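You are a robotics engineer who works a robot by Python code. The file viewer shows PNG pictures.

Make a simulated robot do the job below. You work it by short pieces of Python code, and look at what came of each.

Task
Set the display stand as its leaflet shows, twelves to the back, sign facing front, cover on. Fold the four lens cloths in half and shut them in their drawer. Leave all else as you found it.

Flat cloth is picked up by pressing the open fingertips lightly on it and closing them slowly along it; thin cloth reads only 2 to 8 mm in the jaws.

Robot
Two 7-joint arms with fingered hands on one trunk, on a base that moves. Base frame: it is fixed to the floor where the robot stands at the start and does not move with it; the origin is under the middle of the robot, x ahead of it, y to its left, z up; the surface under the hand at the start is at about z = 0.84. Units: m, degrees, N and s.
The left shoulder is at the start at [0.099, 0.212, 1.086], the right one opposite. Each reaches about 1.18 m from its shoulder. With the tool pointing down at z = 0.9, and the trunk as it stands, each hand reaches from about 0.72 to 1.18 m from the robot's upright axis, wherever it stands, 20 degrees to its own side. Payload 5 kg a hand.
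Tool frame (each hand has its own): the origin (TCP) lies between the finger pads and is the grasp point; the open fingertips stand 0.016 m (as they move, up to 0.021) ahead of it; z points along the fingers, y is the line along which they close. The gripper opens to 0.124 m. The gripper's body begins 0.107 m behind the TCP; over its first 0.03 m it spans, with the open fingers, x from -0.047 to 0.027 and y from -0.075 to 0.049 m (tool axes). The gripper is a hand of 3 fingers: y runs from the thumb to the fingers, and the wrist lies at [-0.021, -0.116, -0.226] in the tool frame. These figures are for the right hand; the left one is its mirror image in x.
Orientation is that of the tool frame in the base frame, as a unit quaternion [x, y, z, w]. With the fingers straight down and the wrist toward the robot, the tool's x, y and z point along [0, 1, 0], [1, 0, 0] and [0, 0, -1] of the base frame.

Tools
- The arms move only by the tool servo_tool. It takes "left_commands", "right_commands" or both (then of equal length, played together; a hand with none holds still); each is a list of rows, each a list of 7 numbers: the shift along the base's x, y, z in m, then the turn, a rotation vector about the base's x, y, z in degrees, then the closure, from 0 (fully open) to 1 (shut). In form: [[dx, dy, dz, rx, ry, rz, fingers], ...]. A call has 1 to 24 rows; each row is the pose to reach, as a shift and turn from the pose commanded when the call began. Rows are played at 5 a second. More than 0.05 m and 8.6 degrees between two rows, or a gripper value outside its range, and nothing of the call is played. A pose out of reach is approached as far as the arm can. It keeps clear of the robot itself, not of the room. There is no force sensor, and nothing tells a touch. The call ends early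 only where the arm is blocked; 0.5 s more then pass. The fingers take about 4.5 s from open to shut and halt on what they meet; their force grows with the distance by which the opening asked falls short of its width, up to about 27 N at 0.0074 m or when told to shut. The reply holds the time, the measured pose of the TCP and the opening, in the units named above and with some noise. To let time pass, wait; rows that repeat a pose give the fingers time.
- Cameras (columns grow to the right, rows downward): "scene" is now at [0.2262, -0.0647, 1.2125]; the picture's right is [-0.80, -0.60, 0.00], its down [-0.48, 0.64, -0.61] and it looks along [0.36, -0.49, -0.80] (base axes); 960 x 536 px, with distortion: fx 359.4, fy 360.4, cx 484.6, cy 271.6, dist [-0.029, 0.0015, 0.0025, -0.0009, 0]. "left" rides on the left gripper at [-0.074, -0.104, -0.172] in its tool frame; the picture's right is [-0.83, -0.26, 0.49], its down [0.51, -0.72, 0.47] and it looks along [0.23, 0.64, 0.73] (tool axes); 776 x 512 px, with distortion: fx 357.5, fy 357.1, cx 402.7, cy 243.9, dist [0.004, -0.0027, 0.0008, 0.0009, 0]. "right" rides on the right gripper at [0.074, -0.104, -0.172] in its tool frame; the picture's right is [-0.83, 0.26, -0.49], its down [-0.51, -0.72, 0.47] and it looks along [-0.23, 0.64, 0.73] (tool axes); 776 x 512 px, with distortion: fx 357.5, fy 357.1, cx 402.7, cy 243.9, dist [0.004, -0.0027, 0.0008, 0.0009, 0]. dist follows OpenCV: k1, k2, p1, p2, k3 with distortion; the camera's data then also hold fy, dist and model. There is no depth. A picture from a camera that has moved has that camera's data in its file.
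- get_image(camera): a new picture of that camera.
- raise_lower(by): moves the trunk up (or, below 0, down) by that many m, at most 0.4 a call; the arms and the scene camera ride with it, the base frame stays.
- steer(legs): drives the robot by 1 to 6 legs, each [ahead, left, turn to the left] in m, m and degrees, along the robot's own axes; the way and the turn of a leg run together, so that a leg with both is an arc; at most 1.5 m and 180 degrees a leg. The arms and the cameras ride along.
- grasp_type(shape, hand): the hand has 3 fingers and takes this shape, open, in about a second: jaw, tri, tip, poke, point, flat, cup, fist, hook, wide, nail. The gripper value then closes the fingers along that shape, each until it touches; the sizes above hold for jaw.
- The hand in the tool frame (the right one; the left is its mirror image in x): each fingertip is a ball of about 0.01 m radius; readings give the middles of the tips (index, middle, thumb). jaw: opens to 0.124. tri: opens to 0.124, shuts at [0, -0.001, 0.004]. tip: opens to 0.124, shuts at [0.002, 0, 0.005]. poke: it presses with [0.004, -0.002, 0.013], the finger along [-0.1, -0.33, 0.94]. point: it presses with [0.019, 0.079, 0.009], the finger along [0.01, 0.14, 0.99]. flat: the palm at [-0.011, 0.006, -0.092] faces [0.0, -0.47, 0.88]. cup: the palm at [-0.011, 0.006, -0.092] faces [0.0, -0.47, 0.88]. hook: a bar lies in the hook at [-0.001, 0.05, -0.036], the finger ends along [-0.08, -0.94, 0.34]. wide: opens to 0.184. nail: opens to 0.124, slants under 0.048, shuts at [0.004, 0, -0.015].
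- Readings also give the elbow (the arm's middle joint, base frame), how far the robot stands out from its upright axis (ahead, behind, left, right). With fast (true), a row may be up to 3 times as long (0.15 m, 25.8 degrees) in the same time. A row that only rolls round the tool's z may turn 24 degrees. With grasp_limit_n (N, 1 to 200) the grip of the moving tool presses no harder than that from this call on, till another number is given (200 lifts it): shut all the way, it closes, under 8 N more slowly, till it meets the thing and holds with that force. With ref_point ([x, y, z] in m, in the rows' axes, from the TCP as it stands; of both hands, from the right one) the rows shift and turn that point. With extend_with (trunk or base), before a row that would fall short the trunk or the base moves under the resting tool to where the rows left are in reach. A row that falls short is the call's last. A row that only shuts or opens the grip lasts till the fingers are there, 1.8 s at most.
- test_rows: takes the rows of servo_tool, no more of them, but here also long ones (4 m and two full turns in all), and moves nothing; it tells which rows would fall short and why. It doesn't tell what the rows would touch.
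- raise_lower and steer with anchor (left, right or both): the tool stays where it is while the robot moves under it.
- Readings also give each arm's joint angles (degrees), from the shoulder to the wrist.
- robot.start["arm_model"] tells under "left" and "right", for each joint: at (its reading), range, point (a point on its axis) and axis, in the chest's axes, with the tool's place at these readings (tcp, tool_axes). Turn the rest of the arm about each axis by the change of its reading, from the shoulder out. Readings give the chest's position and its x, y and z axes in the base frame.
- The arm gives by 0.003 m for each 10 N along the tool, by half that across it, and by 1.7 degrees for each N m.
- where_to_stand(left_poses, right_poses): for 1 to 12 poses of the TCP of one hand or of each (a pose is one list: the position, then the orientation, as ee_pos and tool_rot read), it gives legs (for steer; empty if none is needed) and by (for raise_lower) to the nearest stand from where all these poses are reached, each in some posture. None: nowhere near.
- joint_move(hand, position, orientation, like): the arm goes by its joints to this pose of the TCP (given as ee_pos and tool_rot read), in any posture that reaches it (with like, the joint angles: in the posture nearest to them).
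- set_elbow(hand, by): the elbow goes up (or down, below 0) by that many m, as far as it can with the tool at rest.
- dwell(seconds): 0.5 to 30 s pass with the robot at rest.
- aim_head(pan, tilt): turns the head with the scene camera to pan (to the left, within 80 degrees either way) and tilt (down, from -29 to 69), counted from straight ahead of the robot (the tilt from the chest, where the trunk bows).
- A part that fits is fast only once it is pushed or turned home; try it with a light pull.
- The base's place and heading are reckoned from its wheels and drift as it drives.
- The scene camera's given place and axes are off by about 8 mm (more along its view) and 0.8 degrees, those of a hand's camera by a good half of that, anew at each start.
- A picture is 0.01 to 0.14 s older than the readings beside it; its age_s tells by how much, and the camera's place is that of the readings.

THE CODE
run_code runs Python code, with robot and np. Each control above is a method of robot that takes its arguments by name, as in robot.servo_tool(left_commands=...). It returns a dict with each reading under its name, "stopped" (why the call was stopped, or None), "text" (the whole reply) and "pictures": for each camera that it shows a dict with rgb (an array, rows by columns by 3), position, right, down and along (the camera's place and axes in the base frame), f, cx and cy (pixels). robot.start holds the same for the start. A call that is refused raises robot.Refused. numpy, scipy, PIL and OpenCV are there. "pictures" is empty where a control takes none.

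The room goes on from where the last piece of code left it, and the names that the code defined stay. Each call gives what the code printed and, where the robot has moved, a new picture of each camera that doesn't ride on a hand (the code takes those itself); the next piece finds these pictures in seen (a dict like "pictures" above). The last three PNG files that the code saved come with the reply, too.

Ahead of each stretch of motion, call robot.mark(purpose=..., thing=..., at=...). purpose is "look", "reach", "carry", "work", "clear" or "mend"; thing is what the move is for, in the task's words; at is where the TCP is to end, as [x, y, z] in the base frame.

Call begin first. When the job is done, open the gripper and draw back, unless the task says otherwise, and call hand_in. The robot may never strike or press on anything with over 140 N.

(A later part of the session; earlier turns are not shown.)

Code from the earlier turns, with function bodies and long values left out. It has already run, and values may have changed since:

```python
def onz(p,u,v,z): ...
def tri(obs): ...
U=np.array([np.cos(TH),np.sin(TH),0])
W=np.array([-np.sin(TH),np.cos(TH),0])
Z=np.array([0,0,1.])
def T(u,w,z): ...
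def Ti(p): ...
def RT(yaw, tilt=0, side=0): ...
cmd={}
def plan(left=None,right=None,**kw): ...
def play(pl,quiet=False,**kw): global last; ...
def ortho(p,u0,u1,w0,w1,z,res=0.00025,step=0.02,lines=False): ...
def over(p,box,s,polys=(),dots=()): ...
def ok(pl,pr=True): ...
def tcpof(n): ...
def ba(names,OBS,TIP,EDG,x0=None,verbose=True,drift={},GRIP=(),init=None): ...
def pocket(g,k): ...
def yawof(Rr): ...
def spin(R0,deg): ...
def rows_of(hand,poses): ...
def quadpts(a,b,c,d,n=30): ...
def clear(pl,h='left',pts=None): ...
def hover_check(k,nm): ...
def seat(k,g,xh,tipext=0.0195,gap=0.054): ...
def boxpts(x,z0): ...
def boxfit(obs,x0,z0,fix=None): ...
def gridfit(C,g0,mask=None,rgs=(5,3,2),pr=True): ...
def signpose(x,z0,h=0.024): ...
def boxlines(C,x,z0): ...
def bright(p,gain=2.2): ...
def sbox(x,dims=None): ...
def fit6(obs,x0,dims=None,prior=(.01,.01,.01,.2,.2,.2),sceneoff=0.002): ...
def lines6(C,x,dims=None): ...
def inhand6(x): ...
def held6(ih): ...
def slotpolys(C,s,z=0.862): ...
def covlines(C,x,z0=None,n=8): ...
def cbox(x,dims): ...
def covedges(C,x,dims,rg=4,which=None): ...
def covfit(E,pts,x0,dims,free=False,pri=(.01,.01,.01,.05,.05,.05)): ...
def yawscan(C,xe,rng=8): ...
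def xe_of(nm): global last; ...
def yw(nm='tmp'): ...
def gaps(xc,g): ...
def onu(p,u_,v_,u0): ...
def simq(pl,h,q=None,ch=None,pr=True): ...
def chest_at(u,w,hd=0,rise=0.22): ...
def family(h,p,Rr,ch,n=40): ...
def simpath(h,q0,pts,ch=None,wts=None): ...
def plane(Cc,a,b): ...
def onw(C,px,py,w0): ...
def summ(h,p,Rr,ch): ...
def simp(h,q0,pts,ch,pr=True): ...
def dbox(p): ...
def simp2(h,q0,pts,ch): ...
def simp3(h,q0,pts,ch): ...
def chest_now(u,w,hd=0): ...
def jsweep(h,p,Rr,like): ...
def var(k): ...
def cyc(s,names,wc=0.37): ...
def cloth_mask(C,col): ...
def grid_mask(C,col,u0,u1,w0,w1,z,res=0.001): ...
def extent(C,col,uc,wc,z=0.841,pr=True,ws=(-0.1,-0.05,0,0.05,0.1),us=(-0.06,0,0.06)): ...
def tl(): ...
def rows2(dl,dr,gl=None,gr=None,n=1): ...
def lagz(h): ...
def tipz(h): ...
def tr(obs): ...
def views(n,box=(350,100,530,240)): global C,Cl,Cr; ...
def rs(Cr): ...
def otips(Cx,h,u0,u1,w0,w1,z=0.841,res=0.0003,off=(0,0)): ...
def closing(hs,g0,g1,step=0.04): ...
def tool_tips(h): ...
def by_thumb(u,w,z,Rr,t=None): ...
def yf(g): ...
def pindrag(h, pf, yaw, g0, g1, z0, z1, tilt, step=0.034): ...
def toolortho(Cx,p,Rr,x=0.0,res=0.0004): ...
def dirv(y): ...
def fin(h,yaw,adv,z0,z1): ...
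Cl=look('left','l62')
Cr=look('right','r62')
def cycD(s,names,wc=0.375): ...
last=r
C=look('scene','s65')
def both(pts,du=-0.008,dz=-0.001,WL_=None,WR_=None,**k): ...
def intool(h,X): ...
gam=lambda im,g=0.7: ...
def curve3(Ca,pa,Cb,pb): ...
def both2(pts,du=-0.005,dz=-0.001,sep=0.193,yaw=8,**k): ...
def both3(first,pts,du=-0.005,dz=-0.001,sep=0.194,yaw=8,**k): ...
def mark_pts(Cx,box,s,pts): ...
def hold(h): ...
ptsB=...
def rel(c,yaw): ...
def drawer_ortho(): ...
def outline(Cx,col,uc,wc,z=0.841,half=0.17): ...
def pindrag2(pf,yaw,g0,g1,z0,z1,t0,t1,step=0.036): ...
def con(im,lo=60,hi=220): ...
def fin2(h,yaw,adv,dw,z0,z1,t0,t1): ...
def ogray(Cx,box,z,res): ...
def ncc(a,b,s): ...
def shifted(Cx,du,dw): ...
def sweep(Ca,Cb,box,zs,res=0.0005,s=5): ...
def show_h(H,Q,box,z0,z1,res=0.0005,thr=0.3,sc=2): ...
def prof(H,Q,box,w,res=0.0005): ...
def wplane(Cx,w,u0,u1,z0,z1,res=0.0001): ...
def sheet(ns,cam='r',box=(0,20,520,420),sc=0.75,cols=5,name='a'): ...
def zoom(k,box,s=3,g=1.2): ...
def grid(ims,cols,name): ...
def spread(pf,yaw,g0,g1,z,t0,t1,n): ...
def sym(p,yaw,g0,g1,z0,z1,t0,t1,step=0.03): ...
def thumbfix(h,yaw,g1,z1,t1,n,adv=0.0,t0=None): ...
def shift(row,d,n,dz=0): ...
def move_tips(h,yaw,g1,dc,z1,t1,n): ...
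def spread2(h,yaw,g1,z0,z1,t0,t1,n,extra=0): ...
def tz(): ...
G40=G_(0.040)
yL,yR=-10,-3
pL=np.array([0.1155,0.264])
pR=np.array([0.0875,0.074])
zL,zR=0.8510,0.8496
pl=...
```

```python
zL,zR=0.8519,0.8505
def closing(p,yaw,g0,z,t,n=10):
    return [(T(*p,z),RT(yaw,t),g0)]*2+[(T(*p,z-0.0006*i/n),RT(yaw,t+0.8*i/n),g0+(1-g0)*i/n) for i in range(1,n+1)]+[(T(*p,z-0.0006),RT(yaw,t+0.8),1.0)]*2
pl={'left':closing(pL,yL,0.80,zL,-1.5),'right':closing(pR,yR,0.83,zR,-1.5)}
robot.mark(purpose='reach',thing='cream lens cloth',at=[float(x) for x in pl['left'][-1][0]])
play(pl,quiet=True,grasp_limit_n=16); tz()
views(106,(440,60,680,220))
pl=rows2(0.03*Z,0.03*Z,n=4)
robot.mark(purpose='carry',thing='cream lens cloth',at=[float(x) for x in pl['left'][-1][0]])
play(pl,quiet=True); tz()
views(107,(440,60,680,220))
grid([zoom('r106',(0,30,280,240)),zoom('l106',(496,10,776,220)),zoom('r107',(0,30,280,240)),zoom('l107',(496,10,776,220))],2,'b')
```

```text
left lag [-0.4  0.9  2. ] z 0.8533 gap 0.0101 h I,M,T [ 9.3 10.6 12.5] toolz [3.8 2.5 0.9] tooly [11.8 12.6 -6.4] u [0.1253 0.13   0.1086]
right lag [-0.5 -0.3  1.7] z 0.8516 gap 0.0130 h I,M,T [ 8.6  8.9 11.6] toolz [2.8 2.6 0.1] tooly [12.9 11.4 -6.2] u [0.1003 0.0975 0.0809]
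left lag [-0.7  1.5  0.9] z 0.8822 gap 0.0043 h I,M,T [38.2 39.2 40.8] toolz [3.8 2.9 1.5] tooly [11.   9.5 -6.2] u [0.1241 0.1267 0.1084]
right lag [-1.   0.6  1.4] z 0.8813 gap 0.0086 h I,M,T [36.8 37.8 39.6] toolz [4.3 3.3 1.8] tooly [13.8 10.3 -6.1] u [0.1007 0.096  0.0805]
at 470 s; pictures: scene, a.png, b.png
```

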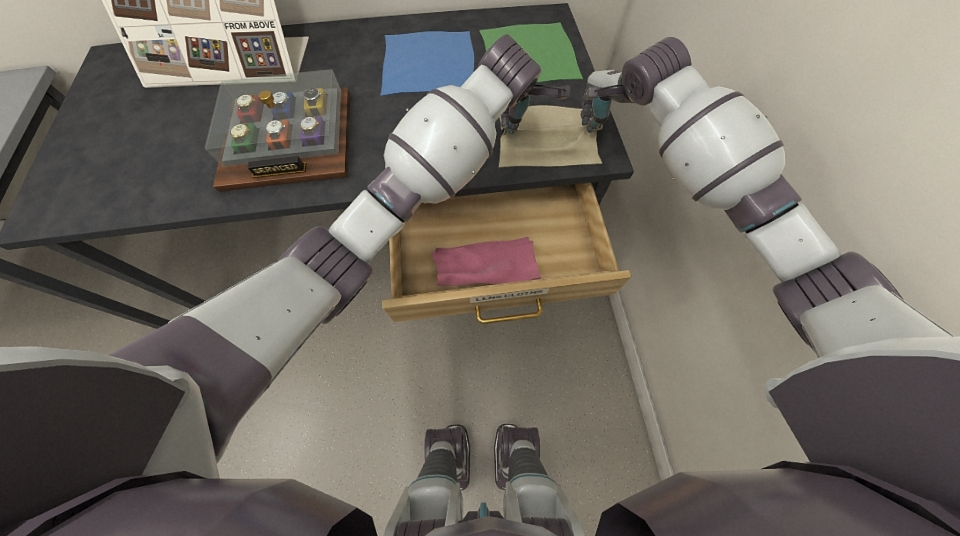

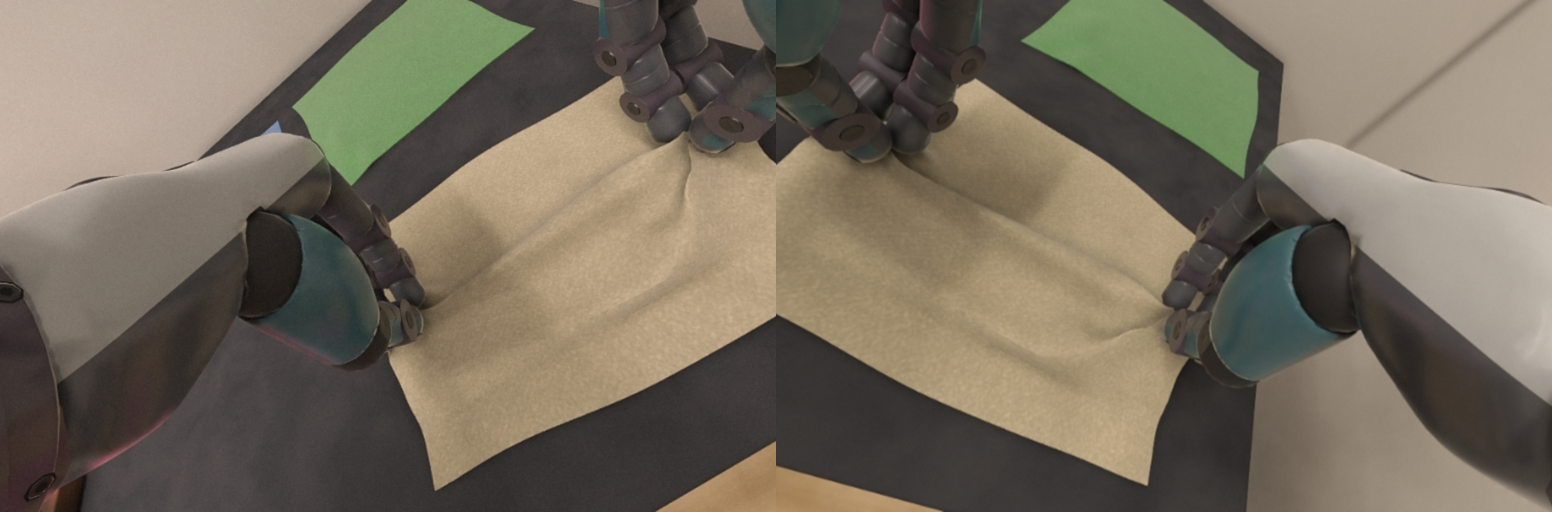

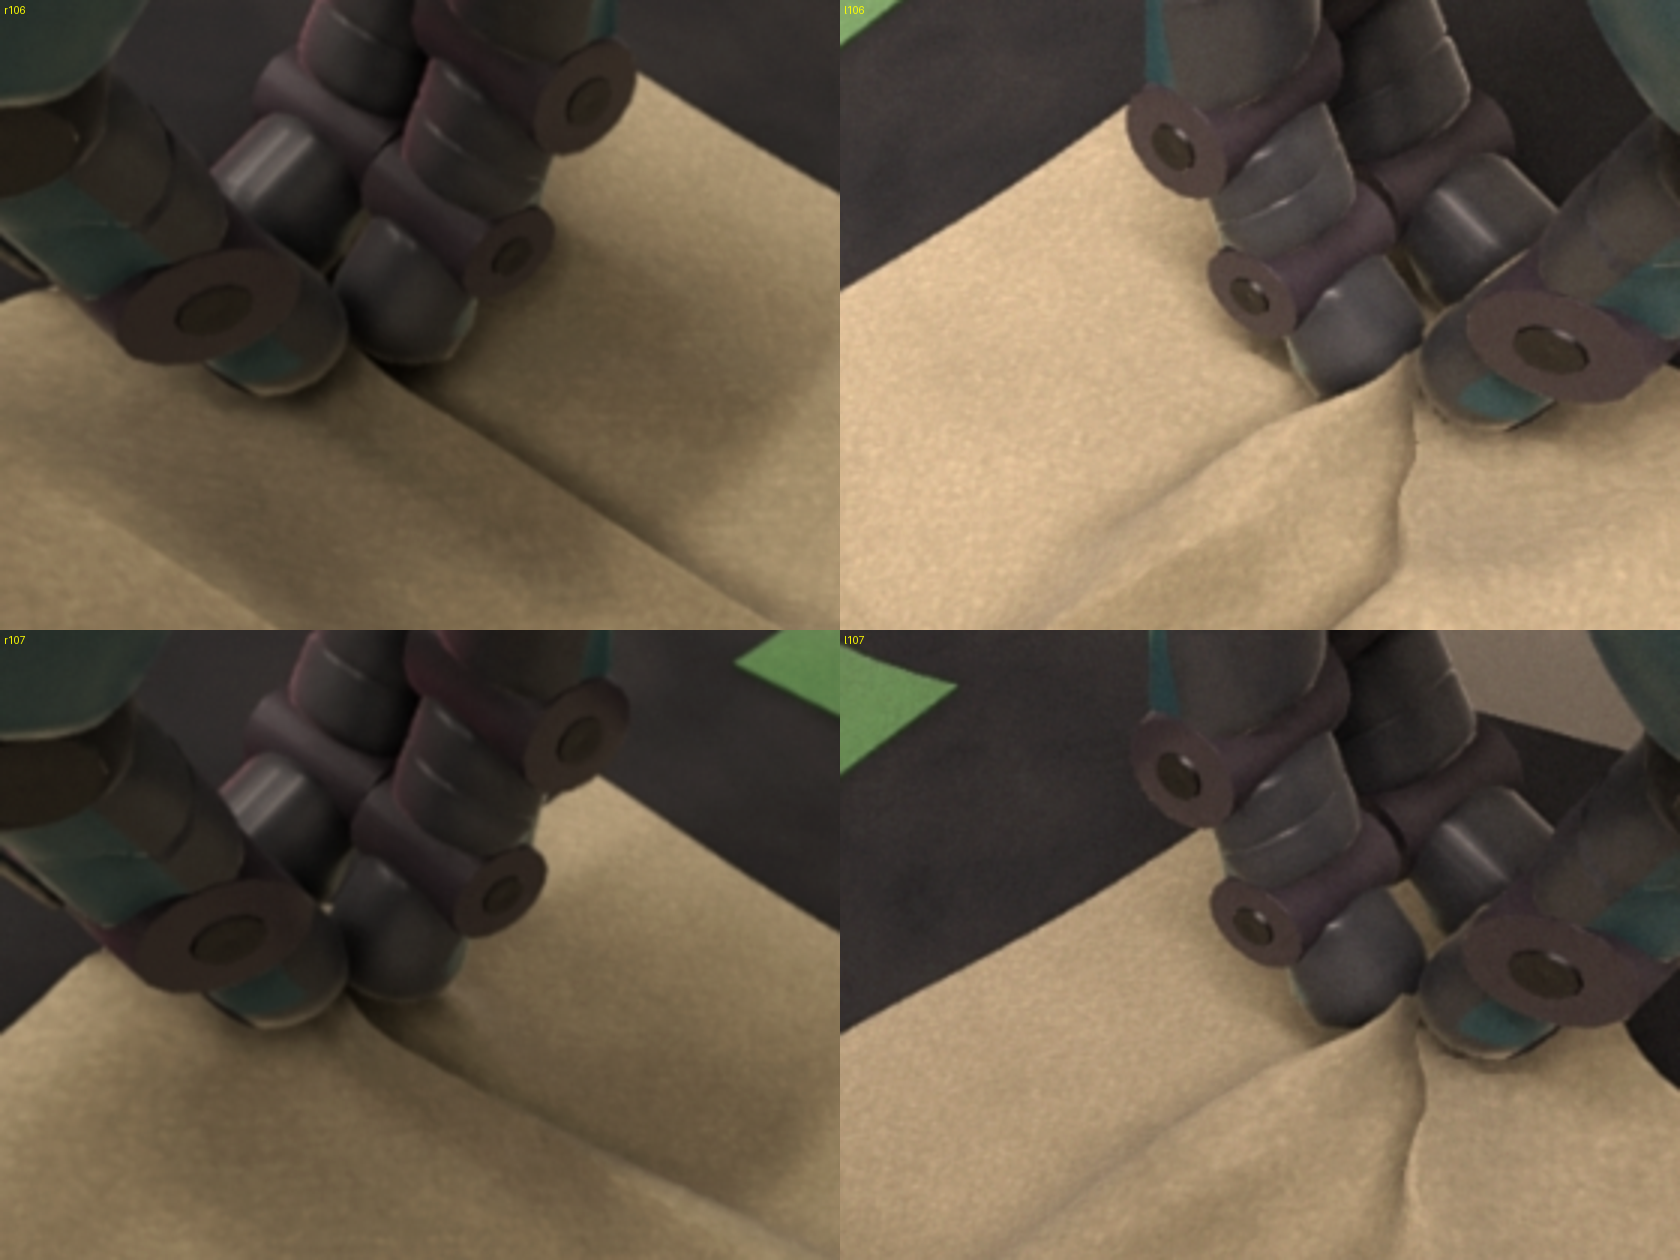

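```python
print(ptsB)
f=([dict(p=T(0.112,0.264,0.915),v=0.018)],[dict(p=T(0.087,0.076,0.914),v=0.018)])
L=f[0]+[dict(p=T(0.085,0.29,0.968),R=RT(-9,0),v=0.026),dict(p=T(-0.02,0.39,0.975),R=RT(-7,2),v=0.032),dict(p=T(-0.085,0.455,0.94),R=RT(-6,7),v=0.03),dict(p=T(-0.10,0.464,0.885),R=RT(-6,12),v=0.022)]
Rr=f[1]+[dict(p=T(0.064,0.102,0.967),R=RT(0,0),v=0.026),dict(p=T(-0.03,0.201,0.974),R=RT(4,2),v=0.032),dict(p=T(-0.09,0.266,0.939),R=RT(6,7),v=0.03),dict(p=T(-0.105,0.275,0.884),R=RT(6,12),v=0.022)]
pl=plan(L,Rr,smooth=1.2)
print(len(pl['left']),ok(pl))
for h in pl: o=simq(pl,h,pr=False); print(h,min(x[1][1] for x in o), max(x[0][3] for x in o), max(x[2] for x in o))
print('true sep',np.round([np.linalg.norm(a[0]-(b[0]+0.005*U+0.007*W)) for a,b in zip(pl['left'],pl['right'])],4))
print(np.linalg.norm(cmd['left'][0]-cmd['right'][0]-0.005*U-0.007*W))
print([Ti(a[0]).round(3).tolist() for a in pl['left']])
```

```text
[(-0.1, 0.88, 12, 0.025, 0.006), (-0.054, 0.862, 24, 0.02, 0.008), (-0.056, 0.838, 24, 0.012, 0.009), (-0.108, 0.816, 18, 0.02, 0.009), (-0.14, 0.792, 11, 0.02, 0.008), (-0.168, 0.762, 3, 0.018, 0.006), (-0.183, 0.742, -2, 0.012, 0.003)]
18 True
left 0.6373 130.5693286319322 0.00026671433359892467
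right -0.0977 127.899801881403 0.00029170664698448506
true sep [0.1843 0.1836 0.1827 0.1827 0.1826 0.1828 0.1827 0.1821 0.1815 0.181
 0.1807 0.1805 0.1804 0.1811 0.1818 0.1819 0.182  0.182 ]
0.18444500535389954
[[0.115, 0.264, 0.883], [0.114, 0.264, 0.894], [0.112, 0.265, 0.912], [0.104, 0.272, 0.931], [0.094, 0.282, 0.951], [0.08, 0.295, 0.966], [0.059, 0.315, 0.97], [0.037, 0.336, 0.971], [0.015, 0.357, 0.973], [-0.008, 0.378, 0.974], [-0.028, 0.398, 0.97], [-0.047, 0.417, 0.96], [-0.066, 0.436, 0.95], [-0.082, 0.452, 0.938], [-0.09, 0.458, 0.92], [-0.096, 0.462, 0.9], [-0.1, 0.464, 0.887], [-0.1, 0.464, 0.885]]
at 470 s; pictures: scene
```

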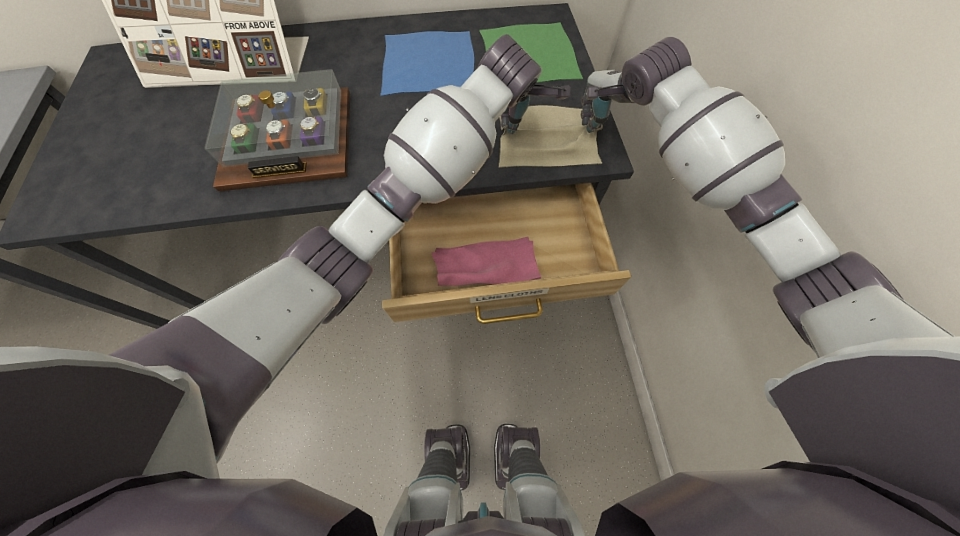

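```python
robot.mark(purpose='carry',thing='cream lens cloth',at=[float(x) for x in pl['left'][-1][0]])
play({h:v[:7] for h,v in pl.items()},quiet=True); tz()
if min(last['left_finger_gap'],last['right_finger_gap'])>0.0025:
    play({h:v[7:] for h,v in pl.items()},quiet=True); tz()
views(108,(400,130,600,300))
```

```text
left lag [-1.2  1.5  0.9] z 0.9706 gap 0.0043 h I,M,T [126.9 127.8 129. ] toolz [3.8 2.9 1.5] tooly [11.   9.5 -6.2] u [0.0675 0.0695 0.0515]
right lag [-0.4  0.8  1.7] z 0.9704 gap 0.0079 h I,M,T [126.5 127.2 128.6] toolz [3.9 3.3 1.8] tooly [12.9 10.3 -6.1] u [0.0541 0.0519 0.0352]
left lag [-1.   1.2  0.5] z 0.8855 gap 0.0043 h I,M,T [44.  44.6 42.8] toolz [3.8 2.9 1.5] tooly [11.   9.5 -6.2] u [-0.0903 -0.0896 -0.1068]
right lag [-0.5  0.3  1.4] z 0.8854 gap 0.0076 h I,M,T [44.3 44.4 42.4] toolz [3.9 3.3 1.8] tooly [12.9 10.3 -6.1] u [-0.0929 -0.0932 -0.1111]
at 476 s; pictures: scene, a.png, b.png
```

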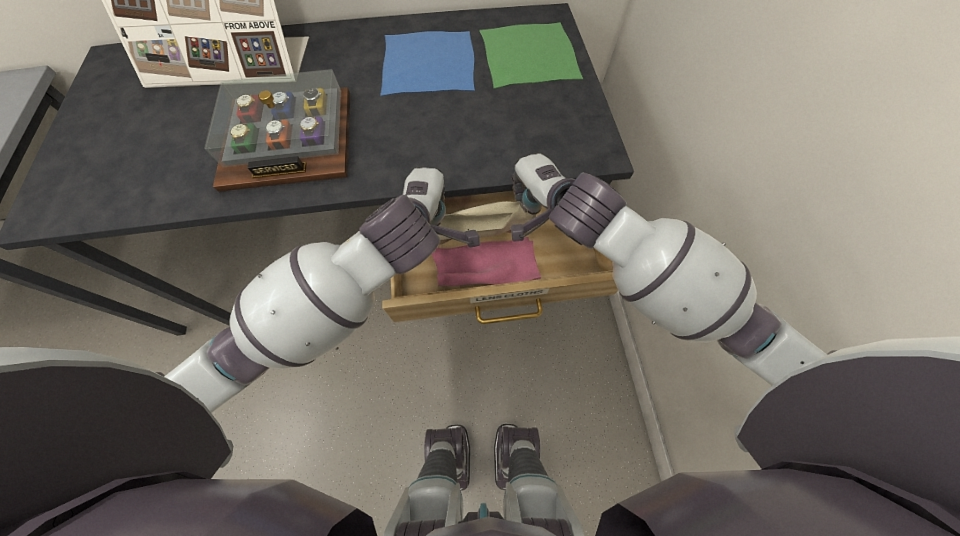

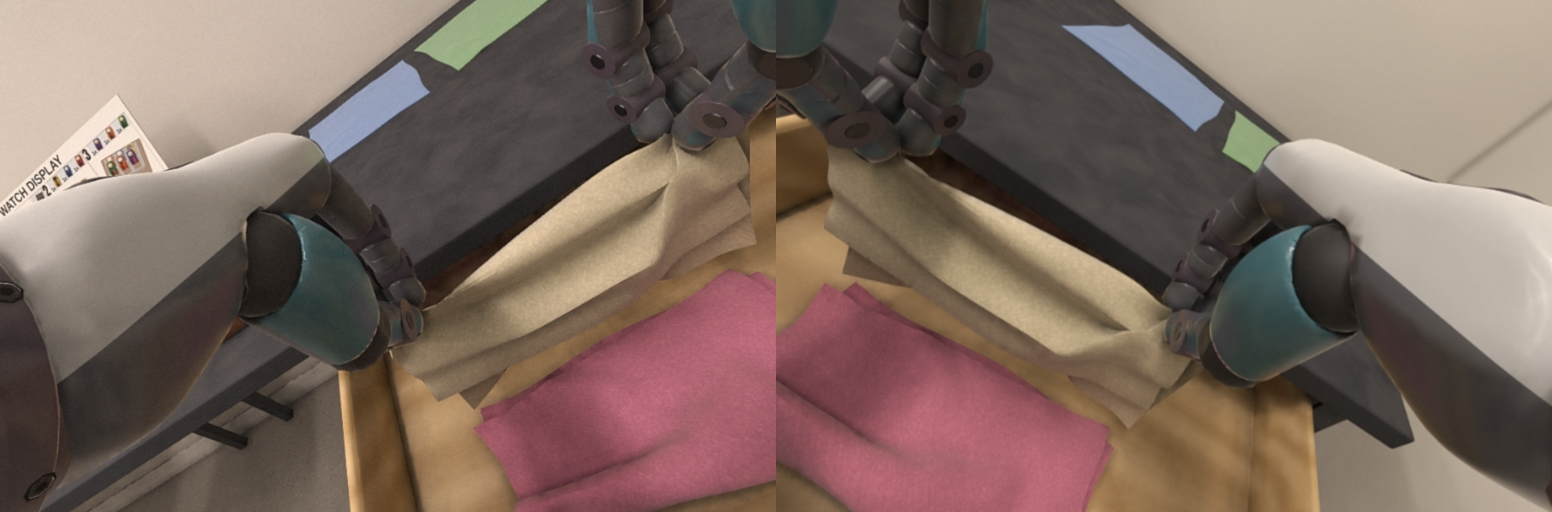

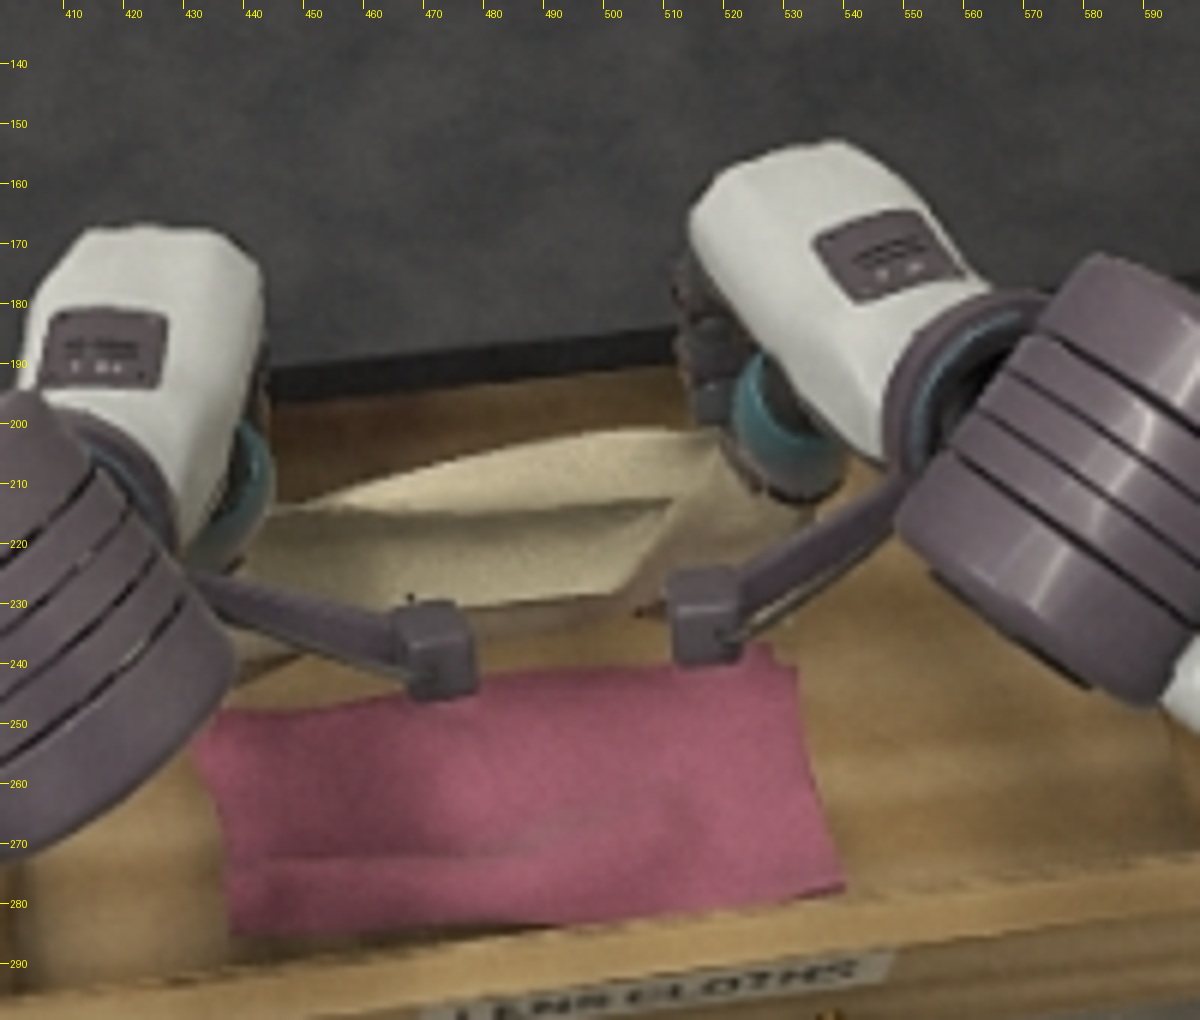

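```python
gam(over(Cl,(370,110,776,430),3),1.2).save('a.png'); gam(over(Cr,(30,120,450,440),3),1.2).save('b.png')
for a,b in (((475,408),(67,273)),((755,245),(353,428)),((437,400),(50,228)),((660,262),(280,355)),((669,183),(353,331))):
    X,e=tri([(Cl,*a),(rs(Cr),*b)]); print(a,b,Ti(X),e)
```

```text
(475, 408) (67, 273) [-0.1144  0.4757  0.7663] [[1.5, 2.2], [2.1, -2.4]]
(755, 245) (353, 428) [-0.1084  0.2499  0.7607] [[-1.9, -1.7], [-1.0, 1.9]]
(437, 400) (50, 228) [-0.1081  0.4935  0.7919] [[1.6, 2.4], [2.3, -2.5]]
(660, 262) (280, 355) [-0.1359  0.3326  0.8459] [[0.0, 0.0], [0.0, -0.0]]
(669, 183) (353, 331) [-0.1155  0.3065  0.8704] [[0.0, 0.0], [0.0, -0.0]]
at 476 s; pictures: a.png, b.png
```

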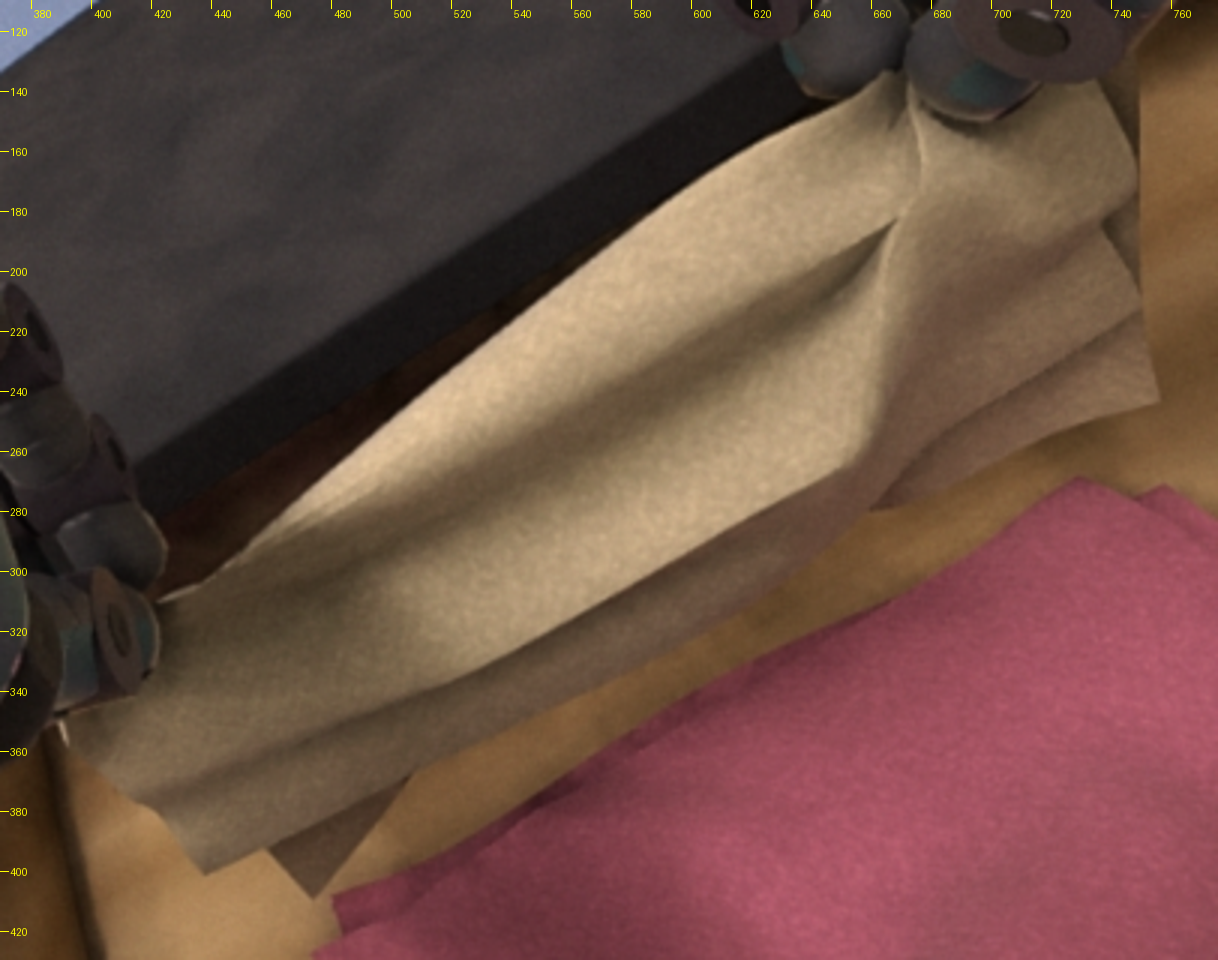

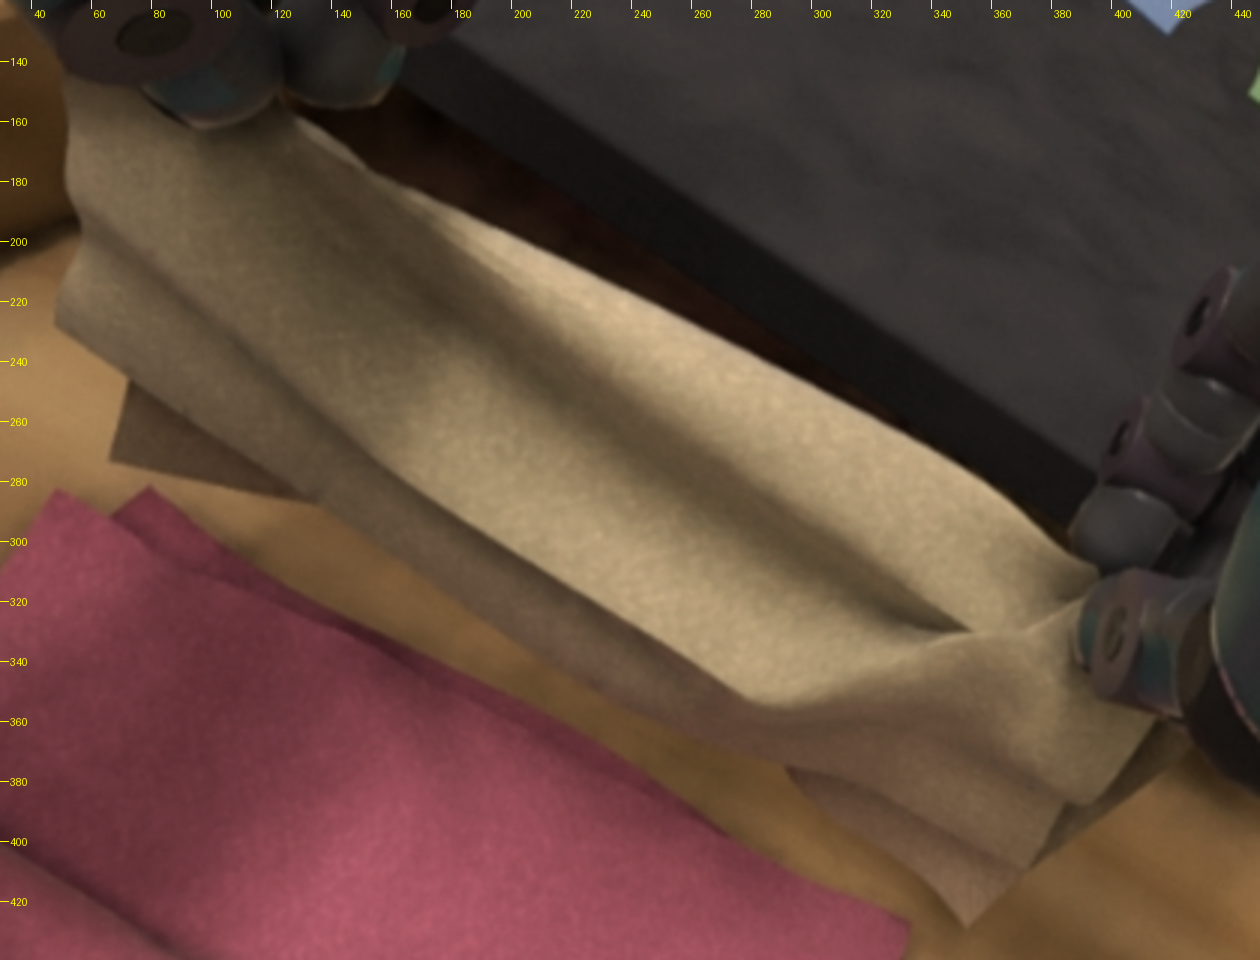

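```python
Cs=rs(Cr)
print('right edge near half')
curve3(Cl,[(735,137),(748,168),(736,186),(748,213)],Cs,[(415,357),(405,372),(393,388),(384,388),(378,398),(373,408)])
for a,b in (((748,213),(373,408)),((736,186),(384,388)),((748,170),(393,388)),((735,137),(415,357))):
    X,e=tri([(Cl,*a),(Cs,*b)]); print(a,b,Ti(X),e)
print('left edge near half')
for a,b in (((437,400),(48,227)),((421,379),(57,203)),((412,374),(51,183)),((389,349),(51,148))):
    X,e=tri([(Cl,*a),(Cs,*b)]); print(a,b,Ti(X),e)
grid([zoom('l108',(690,110,776,260),6,1.5),zoom('r108',(340,330,426,480),6,1.5),zoom('r108',(30,130,116,280),6,1.5),zoom('l108',(376,300,462,450),6,1.5)],4,'a')
```

```text
right edge near half
(735, 137) -> [410. 364.] [-0.1099  0.2649  0.8664] 0.0
(748, 168) -> [394. 387.] [-0.1141  0.2616  0.8439] 0.0
(736, 186) -> [383. 389.] [-0.1058  0.2599  0.8235] 0.0
(748, 213) -> [373. 408.] [-0.1039  0.2509  0.7916] 6.6
(748, 213) (373, 408) [-0.1039  0.2509  0.7916] [[-1.9, -1.8], [-1.0, 1.9]]
(736, 186) (384, 388) [-0.1052  0.2598  0.8236] [[-0.7, -0.7], [-0.4, 0.7]]
(748, 170) (393, 388) [-0.1134  0.2609  0.8415] [[-0.1, -0.1], [-0.1, 0.1]]
(735, 137) (415, 357) [-0.108   0.2647  0.8678] [[-3.1, -3.6], [-2.2, 3.4]]
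left edge near half
(437, 400) (48, 227) [-0.1106  0.4919  0.7963] [[1.6, 2.4], [2.4, -2.6]]
(421, 379) (57, 203) [-0.1068  0.4889  0.82  ] [[3.2, 4.3], [4.0, -5.1]]
(412, 374) (51, 183) [-0.1129  0.4863  0.8406] [[2.2, 3.2], [3.1, -3.6]]
(389, 349) (51, 148) [-0.1165  0.4807  0.8739] [[5.3, 6.2], [5.3, -8.4]]
at 476 s; pictures: none, as the robot has not moved
```

```python
box=(-0.235,-0.06,0.22,0.52)
H,Q=sweep(Cl,Cs,box,np.arange(0.71,0.76,0.001),s=7)
show_h(H,Q,box,0.715,0.745).save('a.png')
def prof2(H,Q,box,w,z0=0.717,res=0.0005):
    j=int((box[3]-w)/res); out=[]
    for u in np.arange(box[0]+0.01,box[1],0.01):
        i=int((box[1]-u)/res); h=H[max(0,i-3):i+4,j-6:j+7]; q=Q[max(0,i-3):i+4,j-6:j+7]
        out.append('%.3f:%s'%(u,'%.0f'%((np.median(h)-z0)*1000) if q.mean()>0.3 else '-'))
    print('w',w,' '.join(out))
for w in (0.27,0.32,0.37,0.42,0.47): prof2(H,Q,box,w)
gam(ortho(Cl,-0.245,-0.02,0.2,0.55,0.727,res=0.0004),1.2).save('b.png')
```

```text
w 0.27 -0.225:- -0.215:- -0.205:- -0.195:- -0.185:- -0.175:- -0.165:- -0.155:- -0.145:- -0.135:- -0.125:2 -0.115:4 -0.105:3 -0.095:2 -0.085:35 -0.075:23 -0.065:8
w 0.32 -0.225:- -0.215:- -0.205:38 -0.195:30 -0.185:20 -0.175:11 -0.165:10 -0.155:5 -0.145:4 -0.135:2 -0.125:4 -0.115:36 -0.105:14 -0.095:5 -0.085:-7 -0.075:28 -0.065:11
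w 0.37 -0.225:- -0.215:- -0.205:- -0.195:- -0.185:41 -0.175:- -0.165:- -0.155:- -0.145:- -0.135:- -0.125:- -0.115:- -0.105:- -0.095:- -0.085:- -0.075:- -0.065:-3
w 0.42 -0.225:- -0.215:- -0.205:43 -0.195:43 -0.185:- -0.175:- -0.165:- -0.155:- -0.145:- -0.135:- -0.125:- -0.115:- -0.105:- -0.095:- -0.085:- -0.075:- -0.065:-
w 0.47 -0.225:- -0.215:- -0.205:- -0.195:- -0.185:- -0.175:- -0.165:- -0.155:- -0.145:- -0.135:- -0.125:- -0.115:- -0.105:- -0.095:10 -0.085:-2 -0.075:-7 -0.065:-
at 476 s; pictures: a.png, b.png
```

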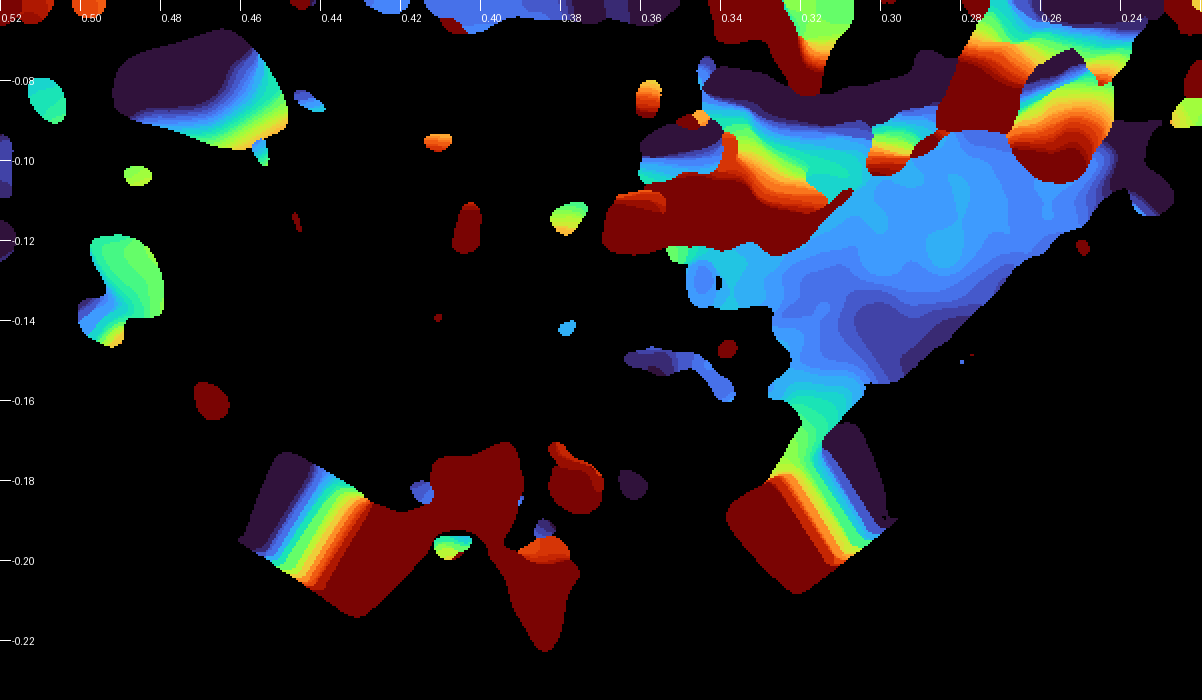

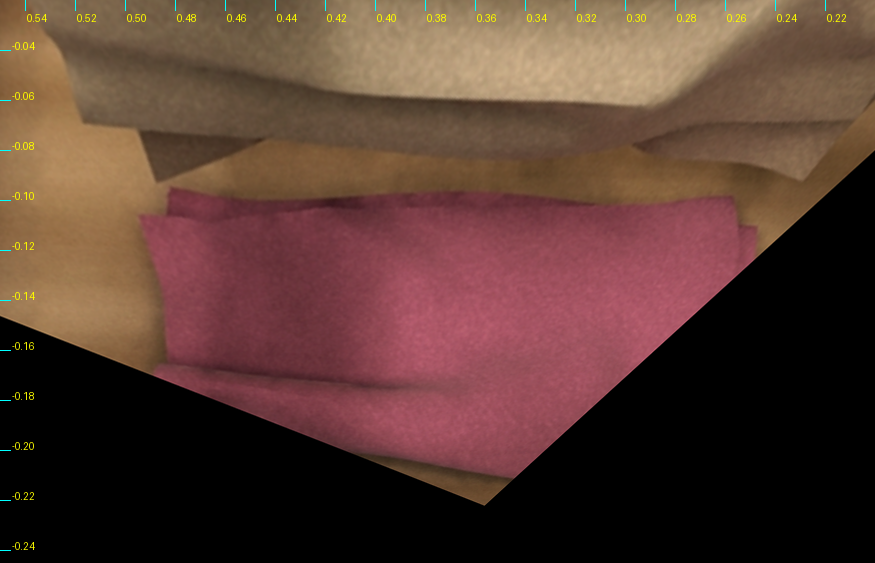

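```python
wl=0.464
ptsA=[(-0.15,wl,0.878,7,0.025),(-0.178,wl,0.860,4,0.02),(-0.165,wl,0.842,6,0.012),(-0.112,wl,0.824,12,0.012)]
pl=both2(ptsA,sep=0.190,yaw=6,smooth=0.7)
print(len(pl['left']),ok(pl))
for h in pl: o=simq(pl,h,pr=False); print(h,min(x[1][1] for x in o), max(x[0][3] for x in o), max(x[2] for x in o))
print([Ti(a[0]).round(3).tolist() for a in pl['left']])
```

```text
12 True
left 0.8902 133.33705919624626 0.0002981269622049629
right -0.0852 131.47689314366255 0.0002912542334825031
[[-0.107, 0.464, 0.884], [-0.131, 0.464, 0.881], [-0.153, 0.464, 0.876], [-0.169, 0.464, 0.866], [-0.175, 0.464, 0.856], [-0.168, 0.464, 0.846], [-0.159, 0.464, 0.84], [-0.148, 0.464, 0.836], [-0.137, 0.464, 0.833], [-0.126, 0.464, 0.829], [-0.115, 0.464, 0.825], [-0.112, 0.464, 0.824]]
at 477 s; pictures: scene
```

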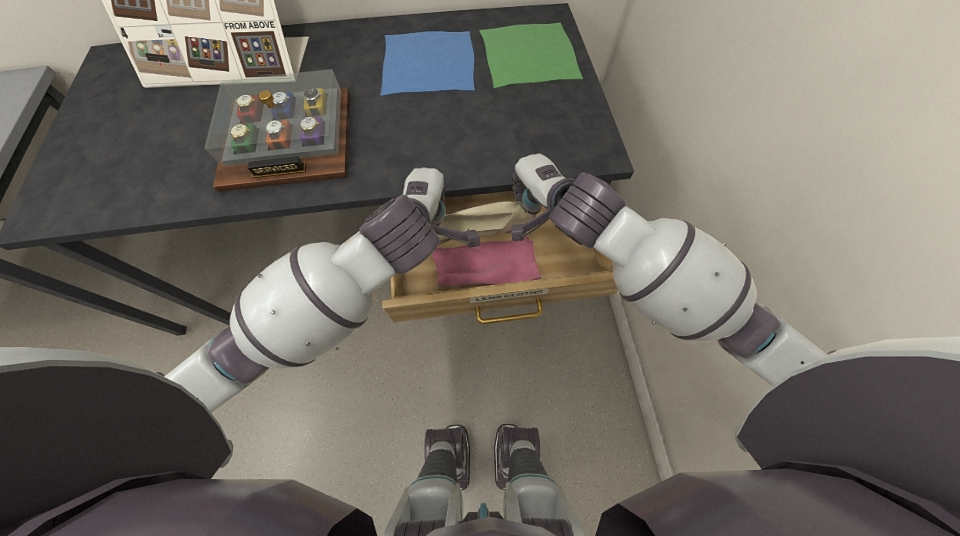

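```python
robot.mark(purpose='carry',thing='cream lens cloth',at=[float(x) for x in T(-0.068,wl,0.742)])
play(pl,quiet=True); tz()
views(109,(400,150,600,310))
```

```text
left lag [-0.5  1.   1. ] z 0.8250 gap 0.0043 h I,M,T [-16.5 -15.9 -17.7] toolz [3.8 2.9 1.5] tooly [11.   9.5 -6.2] u [-0.1019 -0.1011 -0.1184]
right lag [-1.2  0.1  1.7] z 0.8247 gap 0.0076 h I,M,T [-16.4 -16.4 -18.3] toolz [3.9 3.3 1.8] tooly [12.9 10.3 -6.1] u [-0.1056 -0.1059 -0.1238]
at 480 s; pictures: scene, a.png, b.png
```

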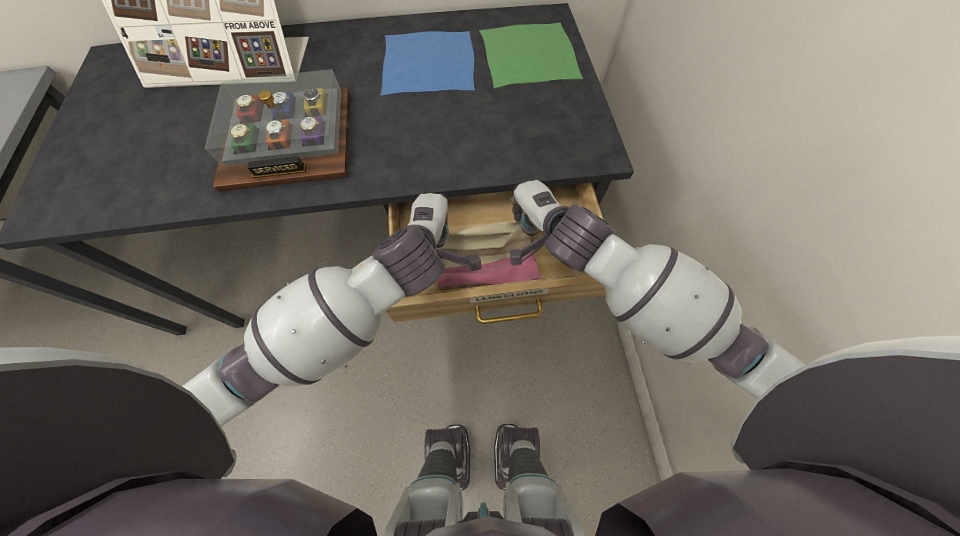

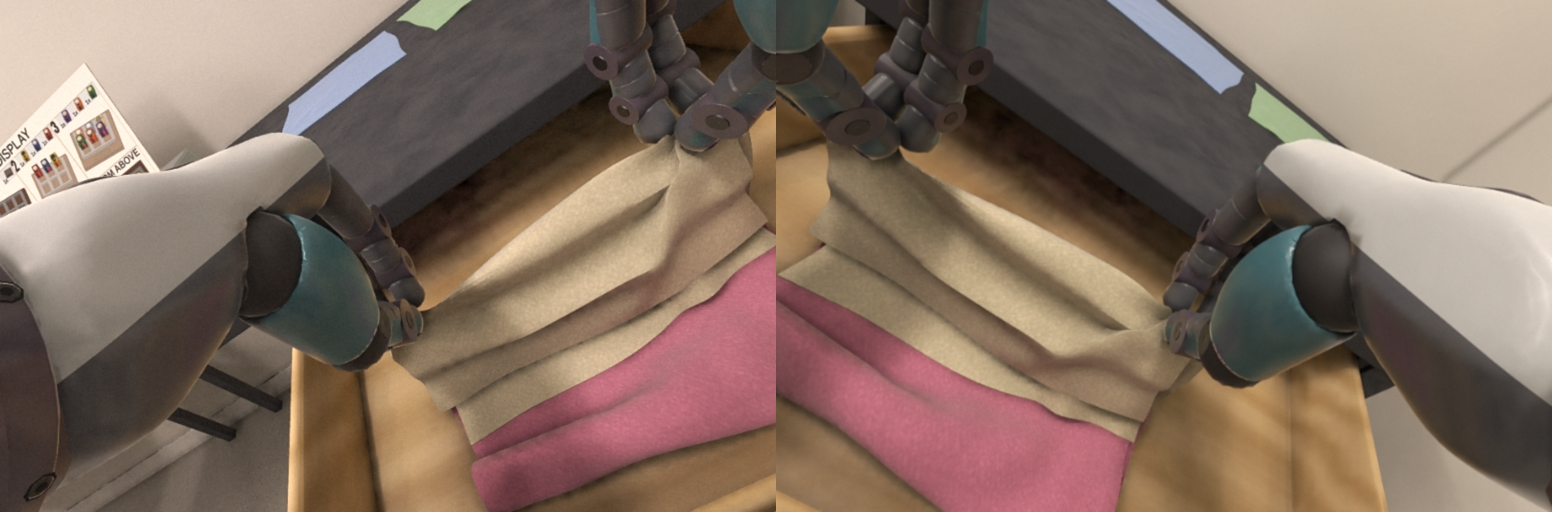

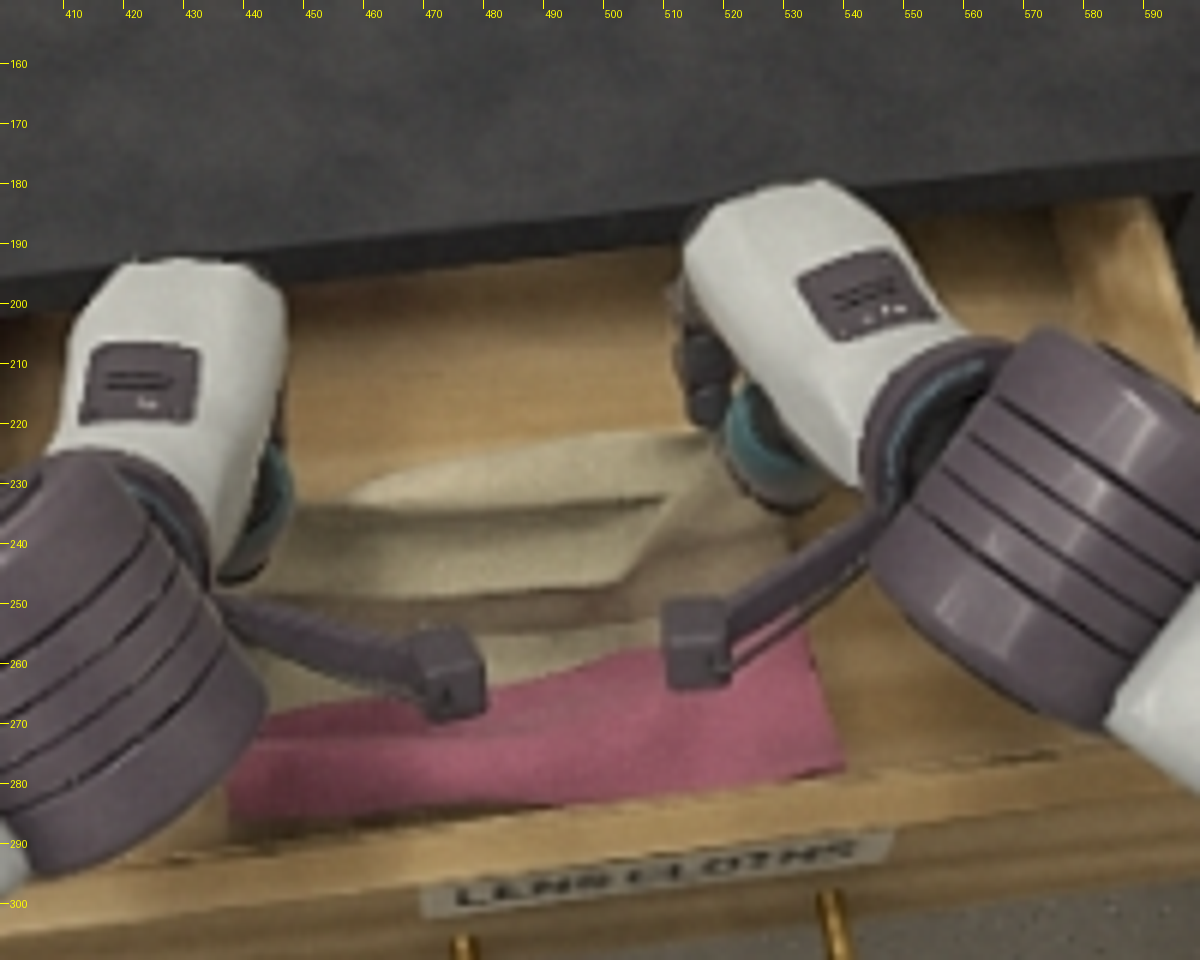

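```python
Cs=rs(Cr)
gam(over(Cl,(400,160,776,460),3),1.2).save('a.png'); gam(over(Cr,(0,190,400,460),3),1.2).save('b.png')
print('bottom edge',[Ti(onz(Cl,u,v,0.724))[:2].tolist() for u,v in ((473,443),(520,412),(580,382),(650,340),(690,307),(720,288),(775,248))])
print('bottom edge r',[Ti(onz(Cs,u,v,0.724))[:2].tolist() for u,v in ((0,278),(100,325),(200,382),(265,405),(300,420),(357,442))])
for a,b in (((441,411),(35,233)),((767,221),(369,422))):
    X,e=tri([(Cl,*a),(Cs,*b)]); print(a,b,Ti(X),e)
curve3(Cl,[(500,381),(560,352),(620,324),(680,290),(720,258)],Cs,[(35,233),(100,273),(150,310),(200,350),(260,385),(310,405),(369,422)])
```

```text
bottom edge [[-0.1535, 0.4823], [-0.1512, 0.444], [-0.1534, 0.4007], [-0.1523, 0.3508], [-0.147, 0.3193], [-0.1461, 0.2988], [-0.1419, 0.2593]]
bottom edge r [[-0.159, 0.4828], [-0.1547, 0.4273], [-0.155, 0.3612], [-0.1479, 0.3194], [-0.1452, 0.2941], [-0.139, 0.2507]]
(441, 411) (35, 233) [-0.1291  0.4931  0.7319] [[1.4, 2.3], [2.4, -2.4]]
(767, 221) (369, 422) [-0.1265  0.249   0.7295] [[-1.6, -1.4], [-0.8, 1.6]]
(500, 381) -> [ 49. 242.] [-0.1774  0.4314  0.8197] 0.0
(560, 352) -> [133. 298.] [-0.1686  0.4019  0.798 ] 0.0
(620, 324) -> [175. 330.] [-0.1793  0.3751  0.8134] 0.0
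(680, 290) -> [188. 341.] [-0.1986  0.362   0.8511] 0.0
(720, 258) -> [162. 320.] [-0.2143  0.3636  0.8856] 0.0
at 480 s; pictures: a.png, b.png
```

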